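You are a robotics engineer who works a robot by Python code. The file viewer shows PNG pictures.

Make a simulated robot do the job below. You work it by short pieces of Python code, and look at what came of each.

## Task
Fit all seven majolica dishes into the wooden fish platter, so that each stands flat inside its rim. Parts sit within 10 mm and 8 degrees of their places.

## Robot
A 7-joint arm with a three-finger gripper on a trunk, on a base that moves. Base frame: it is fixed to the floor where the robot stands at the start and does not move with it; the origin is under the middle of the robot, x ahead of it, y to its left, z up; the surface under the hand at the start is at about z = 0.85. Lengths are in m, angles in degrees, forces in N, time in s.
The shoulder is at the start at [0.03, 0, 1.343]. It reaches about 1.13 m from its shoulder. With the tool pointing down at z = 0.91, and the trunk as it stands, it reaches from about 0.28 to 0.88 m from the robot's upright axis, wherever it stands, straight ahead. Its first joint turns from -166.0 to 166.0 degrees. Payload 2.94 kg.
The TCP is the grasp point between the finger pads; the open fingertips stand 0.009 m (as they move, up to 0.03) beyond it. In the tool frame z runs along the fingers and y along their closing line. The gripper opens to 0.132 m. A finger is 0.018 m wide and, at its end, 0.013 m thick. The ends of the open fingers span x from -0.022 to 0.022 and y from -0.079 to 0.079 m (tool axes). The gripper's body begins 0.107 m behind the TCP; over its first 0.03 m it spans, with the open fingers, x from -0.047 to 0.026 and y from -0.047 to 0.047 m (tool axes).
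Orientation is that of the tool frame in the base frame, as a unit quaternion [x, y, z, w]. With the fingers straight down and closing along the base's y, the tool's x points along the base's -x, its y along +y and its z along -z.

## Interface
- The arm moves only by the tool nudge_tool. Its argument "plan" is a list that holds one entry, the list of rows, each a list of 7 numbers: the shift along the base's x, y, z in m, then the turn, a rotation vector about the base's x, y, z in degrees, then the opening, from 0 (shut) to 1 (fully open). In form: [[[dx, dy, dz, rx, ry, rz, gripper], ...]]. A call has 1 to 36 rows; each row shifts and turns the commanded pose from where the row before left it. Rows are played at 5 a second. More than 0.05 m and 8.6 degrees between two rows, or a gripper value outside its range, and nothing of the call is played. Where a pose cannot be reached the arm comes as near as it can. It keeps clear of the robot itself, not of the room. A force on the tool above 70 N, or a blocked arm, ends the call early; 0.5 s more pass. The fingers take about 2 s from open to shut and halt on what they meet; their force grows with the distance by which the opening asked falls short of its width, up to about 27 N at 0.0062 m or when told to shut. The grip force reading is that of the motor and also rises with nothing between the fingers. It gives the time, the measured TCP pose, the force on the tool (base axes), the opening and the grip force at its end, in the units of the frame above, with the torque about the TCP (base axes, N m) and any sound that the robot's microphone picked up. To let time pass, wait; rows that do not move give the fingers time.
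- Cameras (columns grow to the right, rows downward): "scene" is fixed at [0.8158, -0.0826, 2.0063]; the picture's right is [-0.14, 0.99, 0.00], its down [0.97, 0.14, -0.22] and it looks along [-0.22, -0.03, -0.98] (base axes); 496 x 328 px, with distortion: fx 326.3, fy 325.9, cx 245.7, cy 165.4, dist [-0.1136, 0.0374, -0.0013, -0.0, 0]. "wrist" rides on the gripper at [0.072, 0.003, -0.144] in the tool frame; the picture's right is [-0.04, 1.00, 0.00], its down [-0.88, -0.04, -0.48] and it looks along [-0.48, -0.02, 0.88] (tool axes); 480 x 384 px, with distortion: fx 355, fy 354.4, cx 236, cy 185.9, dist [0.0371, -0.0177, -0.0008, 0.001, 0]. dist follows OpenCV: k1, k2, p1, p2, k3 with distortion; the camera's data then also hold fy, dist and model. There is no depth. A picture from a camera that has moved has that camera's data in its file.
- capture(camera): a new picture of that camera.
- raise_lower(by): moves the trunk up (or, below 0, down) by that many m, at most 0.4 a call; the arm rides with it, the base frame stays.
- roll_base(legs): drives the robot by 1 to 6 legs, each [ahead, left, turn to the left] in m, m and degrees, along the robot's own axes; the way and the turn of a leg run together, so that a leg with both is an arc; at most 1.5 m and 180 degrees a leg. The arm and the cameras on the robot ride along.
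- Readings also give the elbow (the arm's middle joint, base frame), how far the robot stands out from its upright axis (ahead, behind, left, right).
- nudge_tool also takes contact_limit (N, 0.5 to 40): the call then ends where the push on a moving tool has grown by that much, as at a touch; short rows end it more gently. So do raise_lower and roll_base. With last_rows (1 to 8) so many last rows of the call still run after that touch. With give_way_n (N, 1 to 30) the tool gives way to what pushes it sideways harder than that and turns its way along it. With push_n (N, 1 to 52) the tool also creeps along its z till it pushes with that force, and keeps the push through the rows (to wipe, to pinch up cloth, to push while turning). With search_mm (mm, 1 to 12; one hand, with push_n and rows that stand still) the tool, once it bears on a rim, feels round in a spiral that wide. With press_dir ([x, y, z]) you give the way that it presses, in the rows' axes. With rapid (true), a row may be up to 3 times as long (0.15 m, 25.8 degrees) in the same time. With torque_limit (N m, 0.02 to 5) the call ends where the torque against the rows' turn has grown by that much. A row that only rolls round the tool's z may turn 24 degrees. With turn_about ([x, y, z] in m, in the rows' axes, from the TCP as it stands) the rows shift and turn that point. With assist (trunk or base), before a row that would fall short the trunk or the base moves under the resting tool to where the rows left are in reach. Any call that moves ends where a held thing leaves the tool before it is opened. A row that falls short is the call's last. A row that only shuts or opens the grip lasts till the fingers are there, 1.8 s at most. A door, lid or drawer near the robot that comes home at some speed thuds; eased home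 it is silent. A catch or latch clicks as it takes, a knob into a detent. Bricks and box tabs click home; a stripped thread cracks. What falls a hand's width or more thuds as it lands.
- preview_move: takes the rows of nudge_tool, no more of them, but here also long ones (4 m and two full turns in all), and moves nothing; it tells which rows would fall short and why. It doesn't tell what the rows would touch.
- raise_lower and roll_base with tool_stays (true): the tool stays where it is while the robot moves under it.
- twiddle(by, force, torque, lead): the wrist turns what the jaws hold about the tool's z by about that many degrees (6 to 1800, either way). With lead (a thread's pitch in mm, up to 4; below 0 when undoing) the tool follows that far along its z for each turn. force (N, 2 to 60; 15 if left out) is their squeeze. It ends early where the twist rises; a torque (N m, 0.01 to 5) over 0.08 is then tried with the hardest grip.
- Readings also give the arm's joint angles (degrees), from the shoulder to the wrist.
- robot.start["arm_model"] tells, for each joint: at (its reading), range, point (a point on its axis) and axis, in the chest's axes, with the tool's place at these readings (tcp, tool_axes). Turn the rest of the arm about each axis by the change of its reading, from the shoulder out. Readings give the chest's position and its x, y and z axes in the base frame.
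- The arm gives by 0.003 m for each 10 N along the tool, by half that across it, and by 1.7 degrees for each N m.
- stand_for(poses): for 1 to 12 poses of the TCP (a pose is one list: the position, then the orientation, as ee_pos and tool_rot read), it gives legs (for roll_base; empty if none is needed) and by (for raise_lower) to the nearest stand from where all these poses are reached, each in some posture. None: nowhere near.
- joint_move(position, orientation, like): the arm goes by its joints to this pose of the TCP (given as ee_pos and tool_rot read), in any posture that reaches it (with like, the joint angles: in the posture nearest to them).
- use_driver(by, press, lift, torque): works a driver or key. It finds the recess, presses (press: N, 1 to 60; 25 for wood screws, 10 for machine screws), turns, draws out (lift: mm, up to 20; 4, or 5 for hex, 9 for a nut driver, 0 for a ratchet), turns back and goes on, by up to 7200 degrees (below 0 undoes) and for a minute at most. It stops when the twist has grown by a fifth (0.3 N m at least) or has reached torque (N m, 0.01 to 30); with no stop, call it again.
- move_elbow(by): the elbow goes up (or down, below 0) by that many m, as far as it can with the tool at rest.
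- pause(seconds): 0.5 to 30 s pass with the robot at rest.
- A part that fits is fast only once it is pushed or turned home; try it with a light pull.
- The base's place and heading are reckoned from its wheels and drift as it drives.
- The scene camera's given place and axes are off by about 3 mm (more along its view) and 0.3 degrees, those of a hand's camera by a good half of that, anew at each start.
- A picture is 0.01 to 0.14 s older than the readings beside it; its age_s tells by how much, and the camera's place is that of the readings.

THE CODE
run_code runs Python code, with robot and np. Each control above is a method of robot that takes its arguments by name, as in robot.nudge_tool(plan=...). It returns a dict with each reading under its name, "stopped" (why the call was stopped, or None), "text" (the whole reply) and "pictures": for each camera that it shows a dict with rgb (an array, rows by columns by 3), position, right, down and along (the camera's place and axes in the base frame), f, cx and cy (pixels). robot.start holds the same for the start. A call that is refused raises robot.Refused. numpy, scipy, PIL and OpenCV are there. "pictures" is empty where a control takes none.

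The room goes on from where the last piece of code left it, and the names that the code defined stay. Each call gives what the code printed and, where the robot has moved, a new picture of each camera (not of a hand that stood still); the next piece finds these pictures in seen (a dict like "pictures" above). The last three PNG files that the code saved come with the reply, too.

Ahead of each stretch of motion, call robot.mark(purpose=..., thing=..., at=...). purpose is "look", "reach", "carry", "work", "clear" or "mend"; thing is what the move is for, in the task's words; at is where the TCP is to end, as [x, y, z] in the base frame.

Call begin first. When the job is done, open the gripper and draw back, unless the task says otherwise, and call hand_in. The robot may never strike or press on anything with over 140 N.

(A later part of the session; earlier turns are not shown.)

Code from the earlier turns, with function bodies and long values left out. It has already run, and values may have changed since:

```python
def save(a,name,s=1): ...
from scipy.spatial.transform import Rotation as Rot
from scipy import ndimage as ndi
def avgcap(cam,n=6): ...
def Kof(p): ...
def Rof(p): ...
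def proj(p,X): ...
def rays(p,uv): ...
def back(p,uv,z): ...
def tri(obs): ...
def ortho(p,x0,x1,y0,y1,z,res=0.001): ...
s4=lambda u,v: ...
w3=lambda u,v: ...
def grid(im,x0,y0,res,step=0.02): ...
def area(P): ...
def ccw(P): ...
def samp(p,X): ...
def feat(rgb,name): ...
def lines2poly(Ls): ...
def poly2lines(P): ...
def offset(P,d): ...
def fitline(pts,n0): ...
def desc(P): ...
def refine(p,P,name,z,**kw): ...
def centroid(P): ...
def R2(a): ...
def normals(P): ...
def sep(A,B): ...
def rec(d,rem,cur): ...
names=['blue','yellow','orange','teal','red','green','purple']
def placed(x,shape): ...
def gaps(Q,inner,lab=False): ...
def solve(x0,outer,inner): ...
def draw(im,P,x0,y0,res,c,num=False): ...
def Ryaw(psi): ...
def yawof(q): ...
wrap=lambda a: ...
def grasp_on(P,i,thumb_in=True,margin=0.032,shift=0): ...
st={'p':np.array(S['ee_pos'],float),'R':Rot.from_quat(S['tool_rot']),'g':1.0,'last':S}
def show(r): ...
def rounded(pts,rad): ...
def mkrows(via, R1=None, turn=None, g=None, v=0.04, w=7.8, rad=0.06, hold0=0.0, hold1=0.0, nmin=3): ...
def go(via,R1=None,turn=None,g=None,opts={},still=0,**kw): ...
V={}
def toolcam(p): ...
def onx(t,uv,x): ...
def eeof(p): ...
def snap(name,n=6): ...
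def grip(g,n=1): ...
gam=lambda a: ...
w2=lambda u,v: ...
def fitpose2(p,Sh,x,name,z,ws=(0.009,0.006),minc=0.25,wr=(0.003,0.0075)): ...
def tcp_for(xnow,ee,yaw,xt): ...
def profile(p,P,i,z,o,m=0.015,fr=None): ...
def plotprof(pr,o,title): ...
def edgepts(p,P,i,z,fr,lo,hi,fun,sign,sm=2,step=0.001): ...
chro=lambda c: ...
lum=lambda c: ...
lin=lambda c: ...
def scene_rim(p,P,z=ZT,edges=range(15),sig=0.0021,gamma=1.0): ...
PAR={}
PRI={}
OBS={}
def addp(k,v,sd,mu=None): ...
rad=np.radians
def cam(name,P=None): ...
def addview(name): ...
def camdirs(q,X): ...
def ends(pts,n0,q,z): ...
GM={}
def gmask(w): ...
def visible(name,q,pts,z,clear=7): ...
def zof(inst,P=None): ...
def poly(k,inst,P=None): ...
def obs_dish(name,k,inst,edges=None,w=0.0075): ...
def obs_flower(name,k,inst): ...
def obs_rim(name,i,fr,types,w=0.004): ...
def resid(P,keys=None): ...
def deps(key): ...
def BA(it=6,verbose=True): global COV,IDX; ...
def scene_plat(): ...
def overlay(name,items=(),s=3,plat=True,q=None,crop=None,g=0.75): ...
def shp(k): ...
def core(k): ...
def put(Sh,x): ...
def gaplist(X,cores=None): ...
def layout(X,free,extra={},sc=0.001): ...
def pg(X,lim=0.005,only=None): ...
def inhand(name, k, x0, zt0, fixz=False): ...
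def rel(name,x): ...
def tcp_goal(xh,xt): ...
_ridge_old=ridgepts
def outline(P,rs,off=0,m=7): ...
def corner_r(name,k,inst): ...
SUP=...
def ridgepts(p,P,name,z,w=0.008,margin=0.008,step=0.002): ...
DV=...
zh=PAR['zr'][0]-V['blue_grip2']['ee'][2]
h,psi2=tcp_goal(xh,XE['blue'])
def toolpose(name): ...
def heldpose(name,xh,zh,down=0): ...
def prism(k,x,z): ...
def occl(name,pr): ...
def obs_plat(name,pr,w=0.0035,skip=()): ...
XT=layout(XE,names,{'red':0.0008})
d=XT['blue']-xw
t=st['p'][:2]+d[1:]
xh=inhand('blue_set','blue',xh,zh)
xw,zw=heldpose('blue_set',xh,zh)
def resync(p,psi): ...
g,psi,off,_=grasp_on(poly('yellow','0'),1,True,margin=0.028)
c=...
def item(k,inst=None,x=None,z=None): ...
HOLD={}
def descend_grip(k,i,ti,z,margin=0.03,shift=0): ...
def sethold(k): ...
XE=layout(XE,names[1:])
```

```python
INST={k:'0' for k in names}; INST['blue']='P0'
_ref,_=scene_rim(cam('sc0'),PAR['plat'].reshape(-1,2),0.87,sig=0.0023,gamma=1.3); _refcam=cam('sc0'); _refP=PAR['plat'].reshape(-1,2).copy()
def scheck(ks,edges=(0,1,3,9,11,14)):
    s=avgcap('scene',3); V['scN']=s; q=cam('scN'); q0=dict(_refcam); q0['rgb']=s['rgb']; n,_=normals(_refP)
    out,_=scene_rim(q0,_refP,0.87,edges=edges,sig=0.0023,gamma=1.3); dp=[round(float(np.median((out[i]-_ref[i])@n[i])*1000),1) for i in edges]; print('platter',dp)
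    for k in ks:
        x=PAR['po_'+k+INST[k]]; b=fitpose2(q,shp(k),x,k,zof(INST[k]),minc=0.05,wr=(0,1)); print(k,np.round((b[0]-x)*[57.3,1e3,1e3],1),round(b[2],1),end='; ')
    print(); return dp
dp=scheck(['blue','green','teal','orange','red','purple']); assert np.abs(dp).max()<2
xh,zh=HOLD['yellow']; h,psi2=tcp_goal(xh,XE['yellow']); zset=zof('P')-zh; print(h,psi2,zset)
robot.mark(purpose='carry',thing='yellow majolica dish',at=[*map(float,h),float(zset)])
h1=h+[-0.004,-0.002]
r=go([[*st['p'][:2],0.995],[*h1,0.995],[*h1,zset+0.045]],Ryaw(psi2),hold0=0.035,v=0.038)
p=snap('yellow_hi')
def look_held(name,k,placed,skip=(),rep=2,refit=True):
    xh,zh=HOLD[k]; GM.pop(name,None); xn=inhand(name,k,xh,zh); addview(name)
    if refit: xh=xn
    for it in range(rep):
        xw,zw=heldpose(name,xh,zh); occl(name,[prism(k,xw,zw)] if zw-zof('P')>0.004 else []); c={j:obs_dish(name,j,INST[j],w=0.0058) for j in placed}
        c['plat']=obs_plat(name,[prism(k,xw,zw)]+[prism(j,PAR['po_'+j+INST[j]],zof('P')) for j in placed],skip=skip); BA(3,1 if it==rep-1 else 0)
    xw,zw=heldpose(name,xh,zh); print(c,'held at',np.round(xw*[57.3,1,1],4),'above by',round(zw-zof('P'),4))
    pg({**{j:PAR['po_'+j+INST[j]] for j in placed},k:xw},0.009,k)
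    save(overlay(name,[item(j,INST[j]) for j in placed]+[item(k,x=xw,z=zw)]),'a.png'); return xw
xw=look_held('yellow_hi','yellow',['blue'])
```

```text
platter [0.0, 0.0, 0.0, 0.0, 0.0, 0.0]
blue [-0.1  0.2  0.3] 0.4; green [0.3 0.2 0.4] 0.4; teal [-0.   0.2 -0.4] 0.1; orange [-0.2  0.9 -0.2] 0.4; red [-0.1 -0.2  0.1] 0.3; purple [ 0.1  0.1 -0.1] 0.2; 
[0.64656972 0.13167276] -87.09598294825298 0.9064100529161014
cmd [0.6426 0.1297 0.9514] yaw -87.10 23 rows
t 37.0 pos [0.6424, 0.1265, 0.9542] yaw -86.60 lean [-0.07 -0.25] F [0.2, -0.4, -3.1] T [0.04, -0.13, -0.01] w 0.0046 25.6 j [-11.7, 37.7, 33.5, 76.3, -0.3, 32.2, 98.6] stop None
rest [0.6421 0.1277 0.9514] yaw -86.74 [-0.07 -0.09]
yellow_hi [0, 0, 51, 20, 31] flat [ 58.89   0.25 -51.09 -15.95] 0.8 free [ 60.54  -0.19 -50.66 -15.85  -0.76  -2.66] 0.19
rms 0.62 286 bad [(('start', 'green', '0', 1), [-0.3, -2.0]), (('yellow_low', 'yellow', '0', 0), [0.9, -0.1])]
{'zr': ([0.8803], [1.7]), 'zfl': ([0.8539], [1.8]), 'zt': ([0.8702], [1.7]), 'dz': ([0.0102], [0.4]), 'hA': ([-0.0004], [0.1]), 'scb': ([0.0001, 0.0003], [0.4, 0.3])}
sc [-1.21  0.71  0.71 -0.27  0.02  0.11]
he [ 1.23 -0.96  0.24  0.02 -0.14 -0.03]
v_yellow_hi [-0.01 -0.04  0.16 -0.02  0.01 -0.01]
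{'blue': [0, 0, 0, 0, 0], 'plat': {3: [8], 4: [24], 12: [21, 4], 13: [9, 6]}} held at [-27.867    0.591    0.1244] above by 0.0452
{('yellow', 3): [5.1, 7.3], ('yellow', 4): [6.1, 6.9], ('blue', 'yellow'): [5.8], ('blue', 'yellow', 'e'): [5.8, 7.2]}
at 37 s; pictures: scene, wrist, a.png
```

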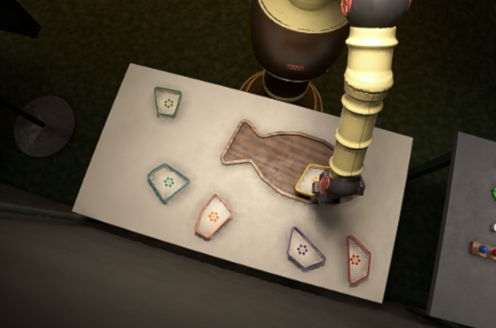

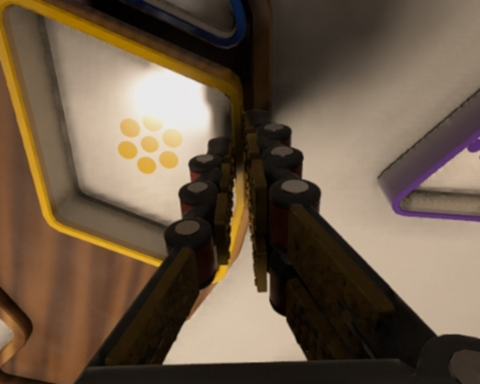

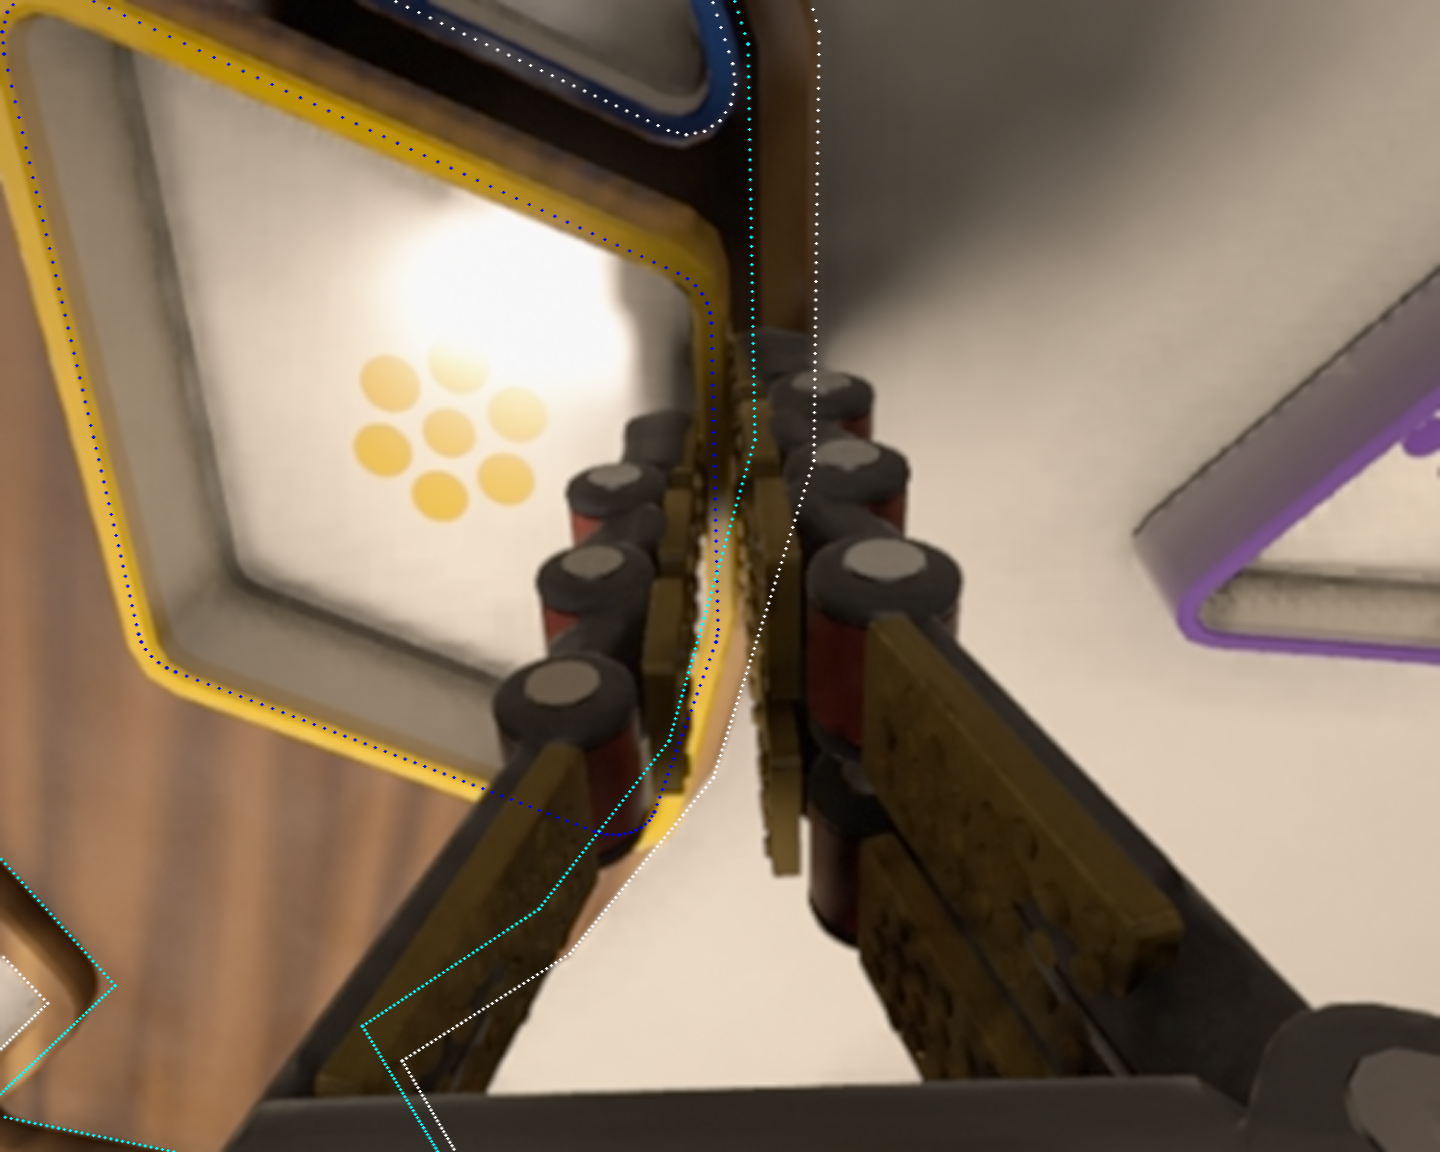

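```python
def ridgepts(p,P,name,z,w=0.008,margin=0.008,step=0.002):
    if p['rgb'].shape[0]==328: return _ridge_old(p,P,name,z,w,margin+0.003,step)
    res=[]; h=0.0002
    for i in range(len(P)):
        a,b=P[i],P[(i+1)%len(P)]; L=np.linalg.norm(b-a); t=(b-a)/L; n=np.array([t[1],-t[0]])
        ts=(a-p['position'][:2])@n/(p['position'][2]-z); tn=abs(ts); W=0.0049+0.004*tn; o=np.arange(-w-0.002*tn,w+0.002*tn,h); dd=o[None,:]-o[:,None]
        def mg(j):
            u=P[j-1]-P[j%len(P)]; v=P[(j+1)%len(P)]-P[j%len(P)]
            an=np.arccos(u@v/np.linalg.norm(u)/np.linalg.norm(v)); return 0.002+(margin+0.002)/np.tan(an/2)
        ss=np.arange(mg(i),L-mg(i+1),step); XY=a+ss[:,None,None]*t+o[None,:,None]*n
        c=ndi.gaussian_filter1d(samp(p,np.concatenate([XY,np.full(XY.shape[:2]+(1,),z)],-1)),0.8,axis=0,mode='nearest')
        f=feat(c,name); u=-np.sqrt(np.maximum(c@np.array(SUP[name]),0)+10); g=ndi.gaussian_filter1d(u,1.5,axis=1,order=1,mode='nearest'); pts=[]
        gf=ndi.gaussian_filter1d(f,2,axis=1,order=1,mode='nearest'); gv=np.linalg.norm(ndi.gaussian_filter1d(np.sqrt(np.maximum(c,0)+10),1.5,axis=1,order=1,mode='nearest'),axis=2)
        prior=np.exp(-0.5*((dd-W)/(0.0006+0.0008*tn))**2)*(dd>0.003)
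        pk=lambda gr,k:o[k]+h*np.clip(0.5*(gr[k-1]-gr[k+1])/(gr[k-1]-2*gr[k]+gr[k+1]+1e-12),-1,1)
        for s,fr,gr,g1,g2 in zip(ss,f,g,gf,gv):
            if ts<-0.08:   # seen from outside: only the inner outline is sharp
                m=int((2*w+0.004*tn-W)/h); l=np.argmax(g1[:m+4])
                if l<5 or l>m+1: continue
                l+=np.argmax(g2[l-3:l+4])-3
                pts.append(np.r_[a+s*t+(pk(g2,l)+W/2)*n,0.0049,(fr[l+3:l+16].mean()-fr[max(l-10,0):l].min())*1.5]); continue
            cs=np.cumsum(fr-np.percentile(fr,15)); ins=np.maximum((cs[None,:]-cs[:,None])/np.maximum(dd/h,1),0)
            Sx=np.sqrt(np.maximum(gr,0))[:,None]*np.sqrt(np.maximum(-gr,0))[None,:]*prior*ins; l,r=np.unravel_index(np.argmax(Sx),Sx.shape)
            if l<5 or r>len(o)-6 or Sx[l,r]<=0: continue
            l+=np.argmax(gr[l-3:l+4])-3; r+=np.argmin(gr[r-3:r+4])-3
            if gr[l]<gr[l-1:l+2].max() or gr[r]>gr[r-1:r+2].min() or min(gr[l],-gr[r])<0.08 or prior[l,r]<0.3: continue
            ol,orr=pk(gr,l),pk(gr,r); pts.append(np.r_[a+s*t+(ol+orr)/2*n,orr-ol-0.004*tn,ins[l,r]*1.5])
        res.append(np.array(pts).reshape(-1,4))
    return res
DV+=[('blue_rel','blue','P0'),('yellow_pre','yellow','0'),('yellow_low','yellow','0'),('yellow_grip','yellow','2'),('yellow_pre','teal','0'),('yellow_low','teal','0'),('yellow_grip','teal','0'),('yellow_hi','purple','0')]
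GM.clear(); print([obs_dish(*a) for a in DV]); BA(3,1); sethold('yellow')
xw=look_held('yellow_hi','yellow',['blue'],refit=False)
XE['blue']=PAR['po_blueP0']; XE=layout(XE,names[1:]); pg(XE)
XT=layout(XE,names[1:],{k:0.0004 for k in names[2:6]}); pg(XT,only='yellow')
def shift_to(name,xw,xt,off=(0,0)):
    e,R=toolpose(name); da=rad(wrap(np.degrees(xt[0]-xw[0]))); e2=xt[1:]+np.array(off)+R2(da)@(e[:2]-xw[1:])
    print('shift',np.round((e2-e[:2])*1000,1),round(np.degrees(da),2)); return e2-e[:2],np.degrees(da)
d,da=shift_to('yellow_hi',xw,XT['yellow'],(-0.002,-0.0025)); assert np.linalg.norm(d)<0.006 and abs(da)<2
t=st['p'][:2]+d; zset=zof('P')-HOLD['yellow'][1]
r=go([[*t,zset+0.03],[*t,zset+0.005]],Rot.from_euler('z',da,degrees=True)*st['R'],v=0.012)
p=snap('yellow_in'); xw=look_held('yellow_in','yellow',['blue'],refit=False)
```

```text
[[2, 28, 54, 57], [2, 13, 31, 31, 32], [9, 15, 53, 58, 45], [59, 60, 25, 11, 61], [27, 0, 32, 46, 40], [0, 80, 31, 31, 12], [5, 56, 30, 1, 14], [0, 7, 31, 1, 27], [4, 29, 0, 23, 32], [16, 83, 39, 30, 31], [23, 33, 52, 56, 50], [38, 22, 66, 46, 39], [58, 59, 24, 10, 60], [30, 40, 47, 87], [27, 51, 52, 56], [38, 39, 83, 48], [5, 61, 31, 20, 14], [5, 29, 50, 58, 17], [14, 34, 47, 48, 22], [0, 0, 50, 51, 32], [0, 0, 0, 4, 23], [0, 0, 0, 3, 4], [0, 0, 0, 4, 4], [0, 0, 30, 27]]
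rms 0.52 300 bad [(('start', 'green', '0', 1), [-0.3, -1.9])]
{'zr': ([0.8802], [1.7]), 'zfl': ([0.854], [1.8]), 'zt': ([0.8703], [1.7]), 'dz': ([0.0102], [0.4]), 'hA': ([-0.0003], [0.1]), 'scb': ([0.0, 0.0002], [0.3, 0.3])}
sc [-1.92  1.31  1.02 -0.29 -0.02  0.14]
he [ 0.99 -0.93  0.27  0.03 -0.13  0.01]
v_yellow_hi [-0.05 -0.04  0.14 -0.02  0.02 -0.  ]
yellow_grip [0, 0, 49, 50, 32] flat [ 60.71   0.38 -50.08 -15.96] 0.1 free [ 6.066e+01  4.000e-01 -5.042e+01 -1.622e+01  3.100e-01 -2.000e-02] 0.05
yellow_hi [0, 0, 50, 20, 31] flat [ 59.     0.92 -50.91 -15.95] 0.55 free [ 60.45   0.57 -51.   -16.8   -0.84  -2.28] 0.16
rms 0.52 300 bad [(('start', 'green', '0', 1), [-0.3, -1.9])]
{'zr': ([0.8802], [1.7]), 'zfl': ([0.854], [1.8]), 'zt': ([0.8703], [1.7]), 'dz': ([0.0102], [0.4]), 'hA': ([-0.0003], [0.1]), 'scb': ([0.0, 0.0002], [0.3, 0.3])}
sc [-1.92  1.31  1.02 -0.29 -0.02  0.14]
he [ 0.99 -0.94  0.27  0.03 -0.14  0.01]
v_yellow_hi [-0.05 -0.04  0.14 -0.02  0.02 -0.  ]
{'blue': [0, 0, 0, 0, 0], 'plat': {3: [6], 4: [24], 12: [21, 4], 13: [9, 6]}} held at [-26.0482   0.592    0.1244] above by 0.0453
{('yellow', 3): [3.3, 4.3], ('yellow', 4): [5.4, 6.1], ('blue', 'yellow'): [5.8], ('blue', 'yellow', 'e'): [6.9, 5.8]}
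{('blue', 4): [0.8], ('blue', 5): [1.5, 1.5], ('blue', 6): [0.9, 1.5], ('blue', 7): [0.6, 1.0], ('blue', 8): [0.1, 0.3], ('yellow', 3): [0.5, 1.0], ('yellow', 4): [1.2, 1.2], ('orange', 10): [0.3, 1.7], ('orange', 11): [1.2, 1.7], ('orange', 12): [4.2], ('teal', 2): [1.8, 2.4], ('teal', 3): [0.8, 2.0], ('red', 1): [2.5, 2.6], ('red', 2): [-0.1], ('red', 11): [3.2], ('red', 12): [-0.1, 1.4], ('green', 8): [0.2], ('green', 9): [1.7, 2.9], ('green', 10): [4.2], ('purple', 0): [0.8, 0.9], ('purple', 13): [0.9, 1.0], ('purple', 14): [0.7, 0.7], ('blue', 'yellow'): [0.9], ('blue', 'green'): [0.8], ('yellow', 'teal'): [0.9], ('yellow', 'green'): [0.6], ('orange', 'teal'): [0.9], ('orange', 'red'): [0.6], ('orange', 'green'): [0.5], ('teal', 'red'): [0.7], ('teal', 'green'): [1.2], ('red', 'purple'): [1.3], ('blue', 'green', 'e'): [0.8, 1.5], ('blue', 'yellow', 'e'): [1.1, 0.9], ('green', 'yellow', 'e'): [0.6, 1.0], ('green', 'orange', 'e'): [1.9, 0.5], ('yellow', 'teal', 'e'): [1.6, 0.9], ('teal', 'orange', 'e'): [0.9, 1.2], ('red', 'teal', 'e'): [0.7, 1.6], ('red', 'orange', 'e'): [0.6, 1.4], ('red', 'purple', 'e'): [1.3, 2.3]}
{('yellow', 3): [0.0, 0.6], ('yellow', 4): [0.7, 0.9], ('blue', 'yellow'): [0.4], ('yellow', 'teal'): [0.9], ('yellow', 'green'): [0.6], ('blue', 'yellow', 'e'): [0.8, 0.4], ('green', 'yellow', 'e'): [0.6, 1.1], ('yellow', 'teal', 'e'): [1.7, 0.9]}
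shift [2.8 1.1] -0.5
cmd [0.6454 0.1307 0.9113] yaw -87.60 6 rows
t 39.1 pos [0.6466, 0.1292, 0.9123] yaw -87.25 lean [-0.4  -0.41] F [0.2, 0.7, -2.6] T [0.04, -0.15, 0.0] w 0.0046 25.9 j [-11.8, 42.5, 33.9, 73.2, -0.4, 30.5, 99.4] stop None
rest [0.6455 0.1295 0.9099] yaw -87.32 [-0.43 -0.42]
yellow_in [0, 0, 50, 8, 31] flat [ 59.29   0.69 -50.99 -15.95] 0.49 free [ 60.45   0.37 -50.69 -15.93  -0.56  -1.71] 0.13
rms 0.52 306 bad [(('start', 'green', '0', 1), [-0.3, -1.9])]
{'zr': ([0.8801], [1.7]), 'zfl': ([0.8539], [1.8]), 'zt': ([0.87], [1.7]), 'dz': ([0.0102], [0.4]), 'hA': ([-0.0003], [0.1]), 'scb': ([0.0, 0.0002], [0.3, 0.3])}
sc [-1.76  1.22  1.37 -0.28 -0.02  0.13]
he [ 1.04 -1.04  0.34  0.04 -0.15  0.01]
v_yellow_in [-0.34 -0.17  0.13 -0.03  0.03  0.  ]
{'blue': [0, 0, 0, 0, 0], 'plat': {2: [0, 31], 3: [0, 12], 4: [17]}} held at [-26.6244   0.595    0.1264] above by 0.0042
{('yellow', 3): [1.5, 1.9], ('yellow', 4): [2.7, 2.9], ('blue', 'yellow'): [3.1], ('blue', 'yellow', 'e'): [3.3, 3.1]}
at 39 s; pictures: scene, wrist, a.png
```

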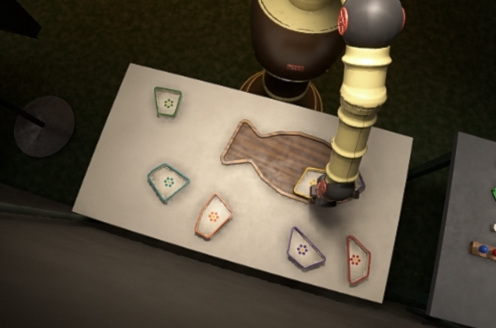

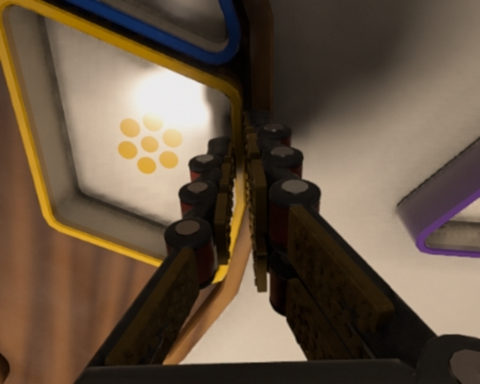

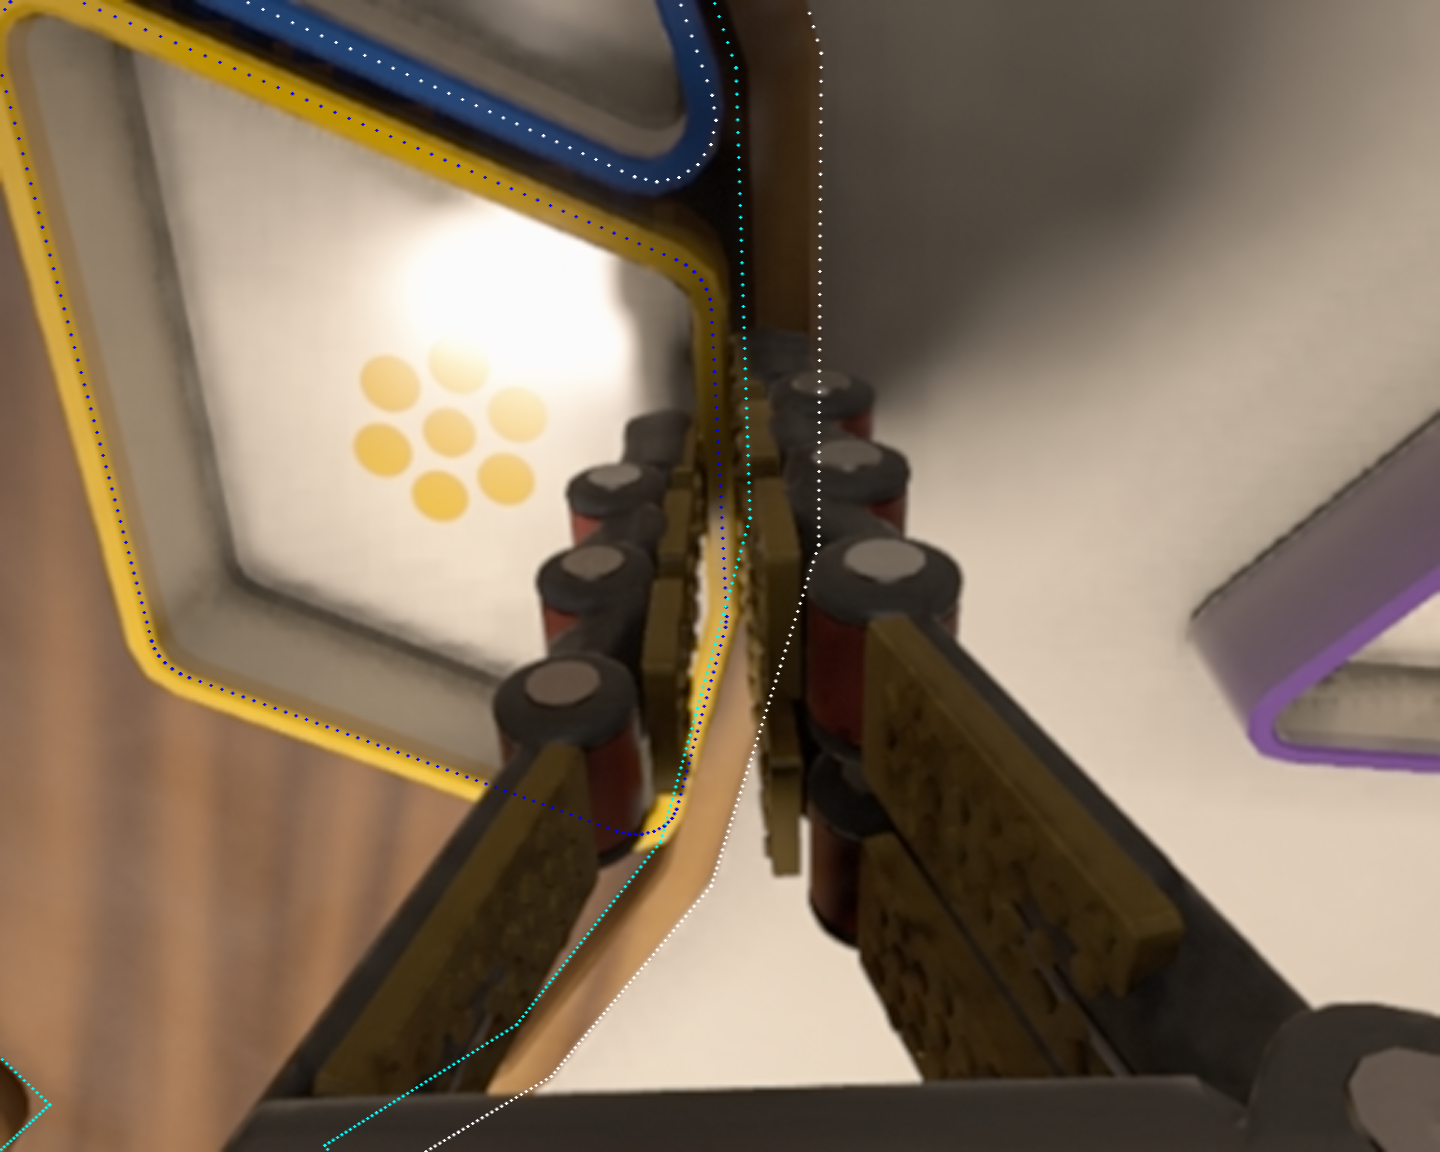

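```python
def set_down(name,k,xw,xt,placed,off=(0,0)):
    d,da=shift_to(name,xw,xt,off); assert np.linalg.norm(d)<0.009 and abs(da)<2
    zw=heldpose(name,*HOLD[k])[1]; z=st['p'][2]-(zw-zof('P')); t=st['p'][:2]+d; R1=Rot.from_euler('z',da,degrees=True)*st['R']
    r=go([[*t,z+0.002],[*t,z-0.001]],R1,v=0.003,opts=dict(contact_limit=7),still=2)
    p=snap(k+'_set')
    if r['stopped']: st['p']=p['ee'].copy(); st['R']=R1
    return look_held(k+'_set',k,placed,refit=False)
xw=set_down('yellow_in','yellow',xw,XT['yellow'],['blue'])
```

```text
shift [1.7 2. ] 0.08
cmd [0.6471 0.1328 0.9061] yaw -87.52 7 rows
t 40.7 pos [0.6475, 0.1317, 0.9079] yaw -87.25 lean [-0.48 -0.17] F [0.8, -0.5, -1.4] T [0.09, -0.05, 0.0] w 0.0046 25.8 j [-12.0, 43.4, 33.6, 72.4, -0.2, 30.8, 99.4] stop None
    mean force: [0.39, -0.37, -1.14]
rest [0.6466 0.1323 0.9061] yaw -87.33 [-0.49 -0.14]
yellow_set [0, 0, 50, 6, 31] flat [ 59.45   0.54 -51.29 -15.95] 0.55 free [ 60.47   0.24 -50.52 -15.14  -0.59  -1.27] 0.08
rms 0.52 314 bad [(('start', 'green', '0', 1), [-0.3, -1.9])]
{'zr': ([0.8801], [1.7]), 'zfl': ([0.8539], [1.8]), 'zt': ([0.8701], [1.7]), 'dz': ([0.0101], [0.4]), 'hA': ([-0.0003], [0.1]), 'scb': ([0.0, 0.0002], [0.3, 0.3])}
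sc [-1.92  1.13  1.52 -0.27 -0.02  0.15]
he [ 0.92 -1.06  0.33  0.04 -0.14 -0.01]
v_yellow_set [ 0.2  -0.17  0.09 -0.02 -0.02  0.01]
{'blue': [0, 33, 0, 0, 0], 'plat': {2: [0, 29], 3: [15], 4: [15]}} held at [-26.6132   0.5967   0.1293] above by 0.0004
{('yellow', 3): [0.4, 0.8], ('yellow', 4): [0.8, 0.9], ('yellow', 5): [8.8], ('blue', 'yellow'): [-0.1], ('blue', 'yellow', 'e'): [0.1, -0.1]}
at 41 s; pictures: scene, wrist, a.png
```

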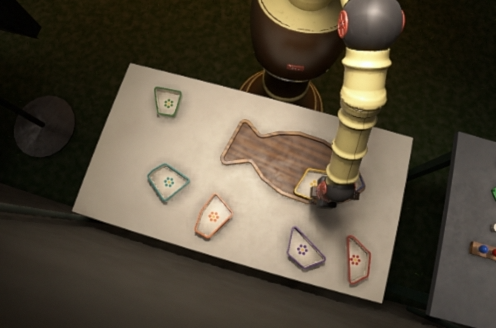

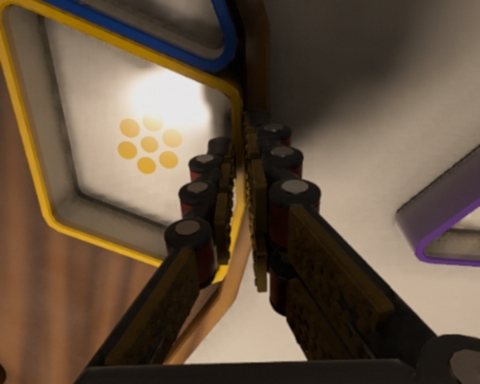

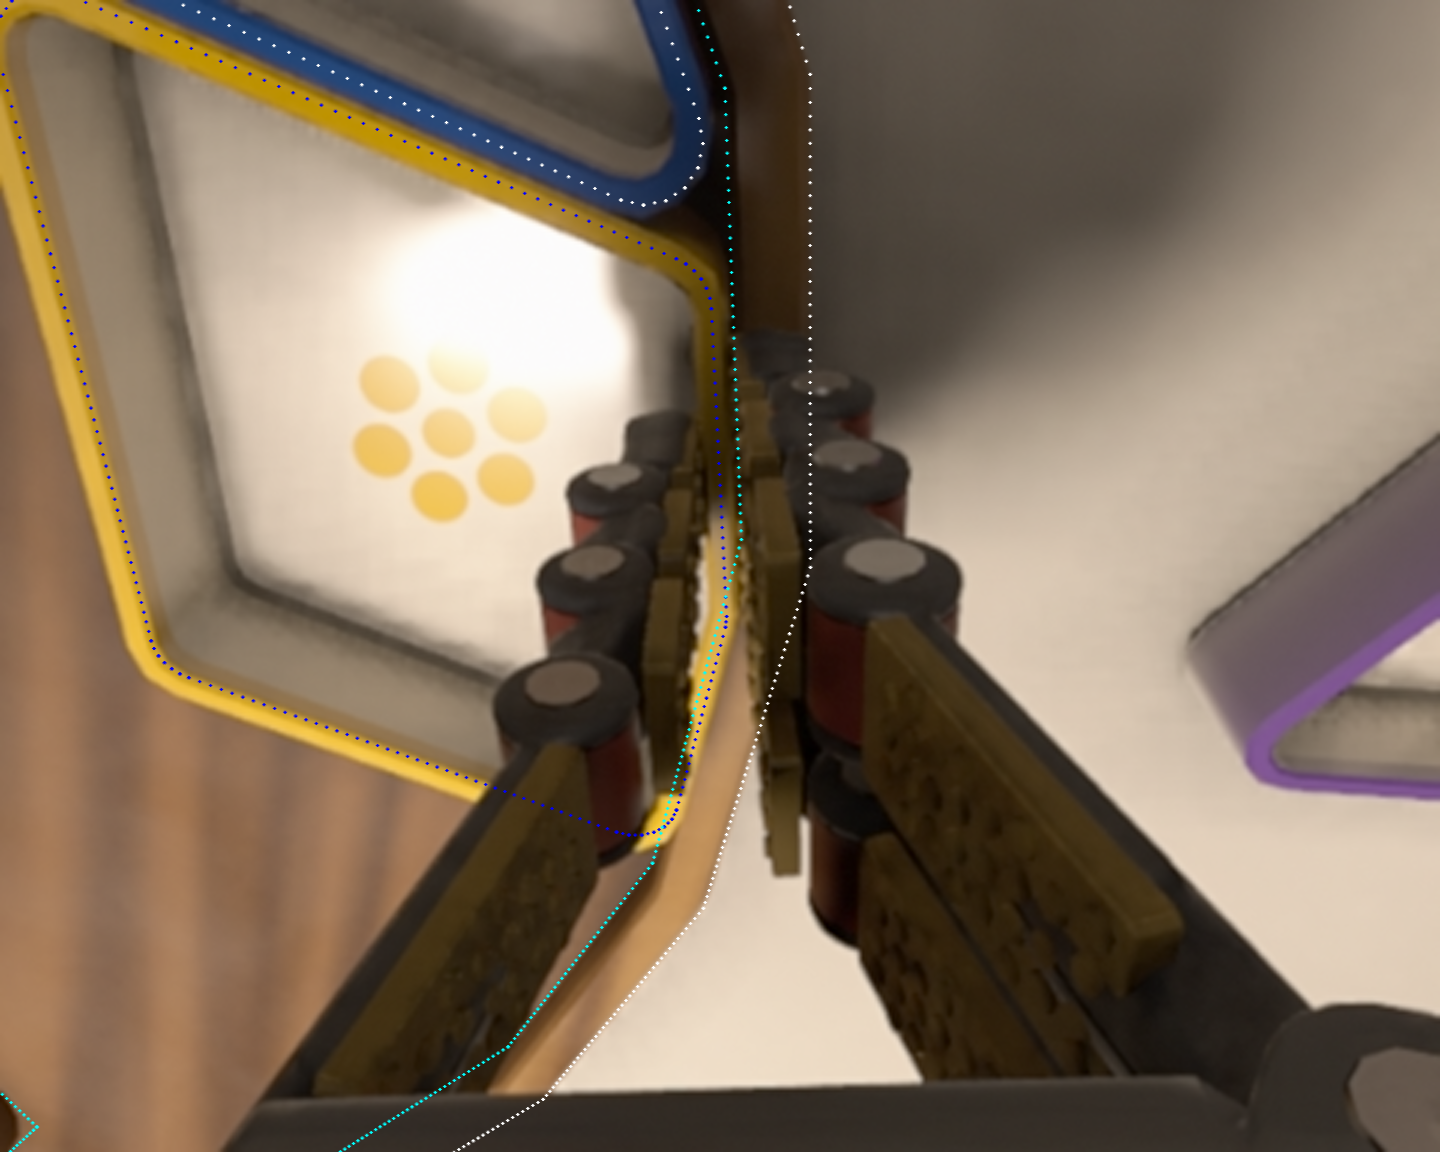

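```python
def release(k,xw,placed):
    robot.mark(purpose='clear',thing=k+' majolica dish',at=[*map(float,st['p'][:2]),0.97])
    grip(0.2); snap(k+'_rel'); addp('po_'+k+'P0',xw,[.03,.003,.003]); INST[k]='P0'
    for rep in range(2):
        GM.pop(k+'_rel',None); c={j:obs_dish(k+'_rel',j,INST[j],w=0.0058) for j in placed+[k]}
        c['plat']=obs_plat(k+'_rel',[prism(j,PAR['po_'+j+INST[j]],zof('P')) for j in placed+[k]]); BA(3,1 if rep else 0)
    print(c,(PAR['po_'+k+'P0']-xw)*[57.3,1e3,1e3]); pg({j:PAR['po_'+j+INST[j]] for j in placed+[k]},only=k)
    save(overlay(k+'_rel',[item(j,INST[j]) for j in placed+[k]]),'b.png')
def approach(k,i,ti,zg,margin=0.03,turn=None,shift=0):
    g,psi,off,_=grasp_on(poly(k,'0'),i,ti,margin=margin,shift=shift); print(g,psi,off)
    robot.mark(purpose='reach',thing=k+' majolica dish',at=[*map(float,g),zg])
    go([[*st['p'][:2],0.995],[*g,0.995],[*g,0.95]],Ryaw(psi),turn=turn,hold0=0.035)
    snap(k+'_pre')
    for rep in range(2): c=obs_dish(k+'_pre',k,'0'); BA(3,1 if rep else 0)
    print(c,desc(shp(k))); save(overlay(k+'_pre',[item(k,'0')]),'a.png')
release('yellow',xw,['blue'])
approach('green',1,True,0.895)
scheck(['blue','yellow','teal','orange','red','purple'])
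```

```text
t 41.7 pos [0.6477, 0.1315, 0.9074] yaw -87.08 lean [-0.4  -0.25] F [-0.1, -0.5, 0.7] T [-0.01, 0.0, 0.0] w 0.0257 0.1 j [-11.9, 43.4, 33.7, 72.5, -0.1, 30.5, 99.3] stop None
    mean force: [0.02, -0.03, -0.43]
rest [0.6479 0.1316 0.9061] yaw -87.32 [-0.25 -0.17]
rms 0.6 332 bad [(('start', 'green', '0', 1), [-0.3, -1.9]), (('yellow_rel', 'yellow', 'P0', 4), [0.8, 0.6])]
{'zr': ([0.8801], [1.7]), 'zfl': ([0.854], [1.8]), 'zt': ([0.87], [1.7]), 'dz': ([0.0108], [0.3]), 'hA': ([-0.0003], [0.1]), 'scb': ([0.0, 0.0002], [0.3, 0.3])}
sc [-2.26  0.67  2.23 -0.26 -0.05  0.13]
he [ 0.89 -1.23  0.38  0.03 -0.14 -0.  ]
v_yellow_rel [-0.46 -0.21 -1.12  0.06 -0.01 -0.01]
{'blue': [0, 33, 0, 0, 0], 'yellow': [22, 4, 48, 7, 23], 'plat': {2: [34, 28], 3: [39], 4: [15]}} [-0.2706851  -0.30059322 -0.11609999]
{('yellow', 3): [0.6, 2.7], ('yellow', 4): [1.1, 1.5], ('blue', 'yellow'): [-0.1], ('blue', 'yellow', 'e'): [-0.1, 0.2]}
[ 0.36219681 -0.40918972] -6.31482625666473 0.0
cmd [ 0.3622 -0.4092  0.95  ] yaw -6.31 20 rows
t 46.8 pos [0.3615, -0.4093, 0.9518] yaw -6.19 lean [ 0.1  -0.23] F [-0.6, -0.8, 0.4] T [-0.01, -0.01, -0.01] w 0.0257 0.1 j [51.1, 27.4, 40.2, 89.9, 0.0, 22.0, -44.9] stop None
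rest [ 0.3619 -0.4095  0.9502] yaw -6.30 [ 0.16 -0.06]
rms 0.6 338 bad [(('sc0', 'green', '0', 1), [1.6, 2.8]), (('yellow_low', 'yellow', '0', 0), [0.9, -0.2])]
{'zr': ([0.8801], [1.7]), 'zfl': ([0.854], [1.7]), 'zt': ([0.8699], [1.7]), 'dz': ([0.011], [0.3]), 'hA': ([-0.0003], [0.1]), 'scb': ([-0.0, 0.0001], [0.3, 0.3])}
sc [-2.62  0.55  2.12 -0.25 -0.06  0.12]
he [ 0.96 -1.22  0.37  0.04 -0.13  0.01]
v_green_pre [-0.33 -0.63  0.29 -0.07  0.02 -0.03]
[3, 25, 52, 50]  <0:112.0> 63.1 <1:90.6> 100.4 <2:90.8> 105.8 <3:66.6> 111.1  A=85.7
platter [0.0, 0.0, -2.1, 0.0, 0.0, 0.0]
blue [1.2 0.  1.5] 0.4; yellow [ 0.8  4.5 -3.3] 0.9; teal [ 0.1  0.3 -0.5] 0.2; orange [-0.1  1.1 -0.3] 0.5; red [-0.1 -0.2  0.1] 0.3; purple [-0.1  0.1 -0.1] 0.2;
at 47 s; pictures: scene, wrist, b.png, a.png
```

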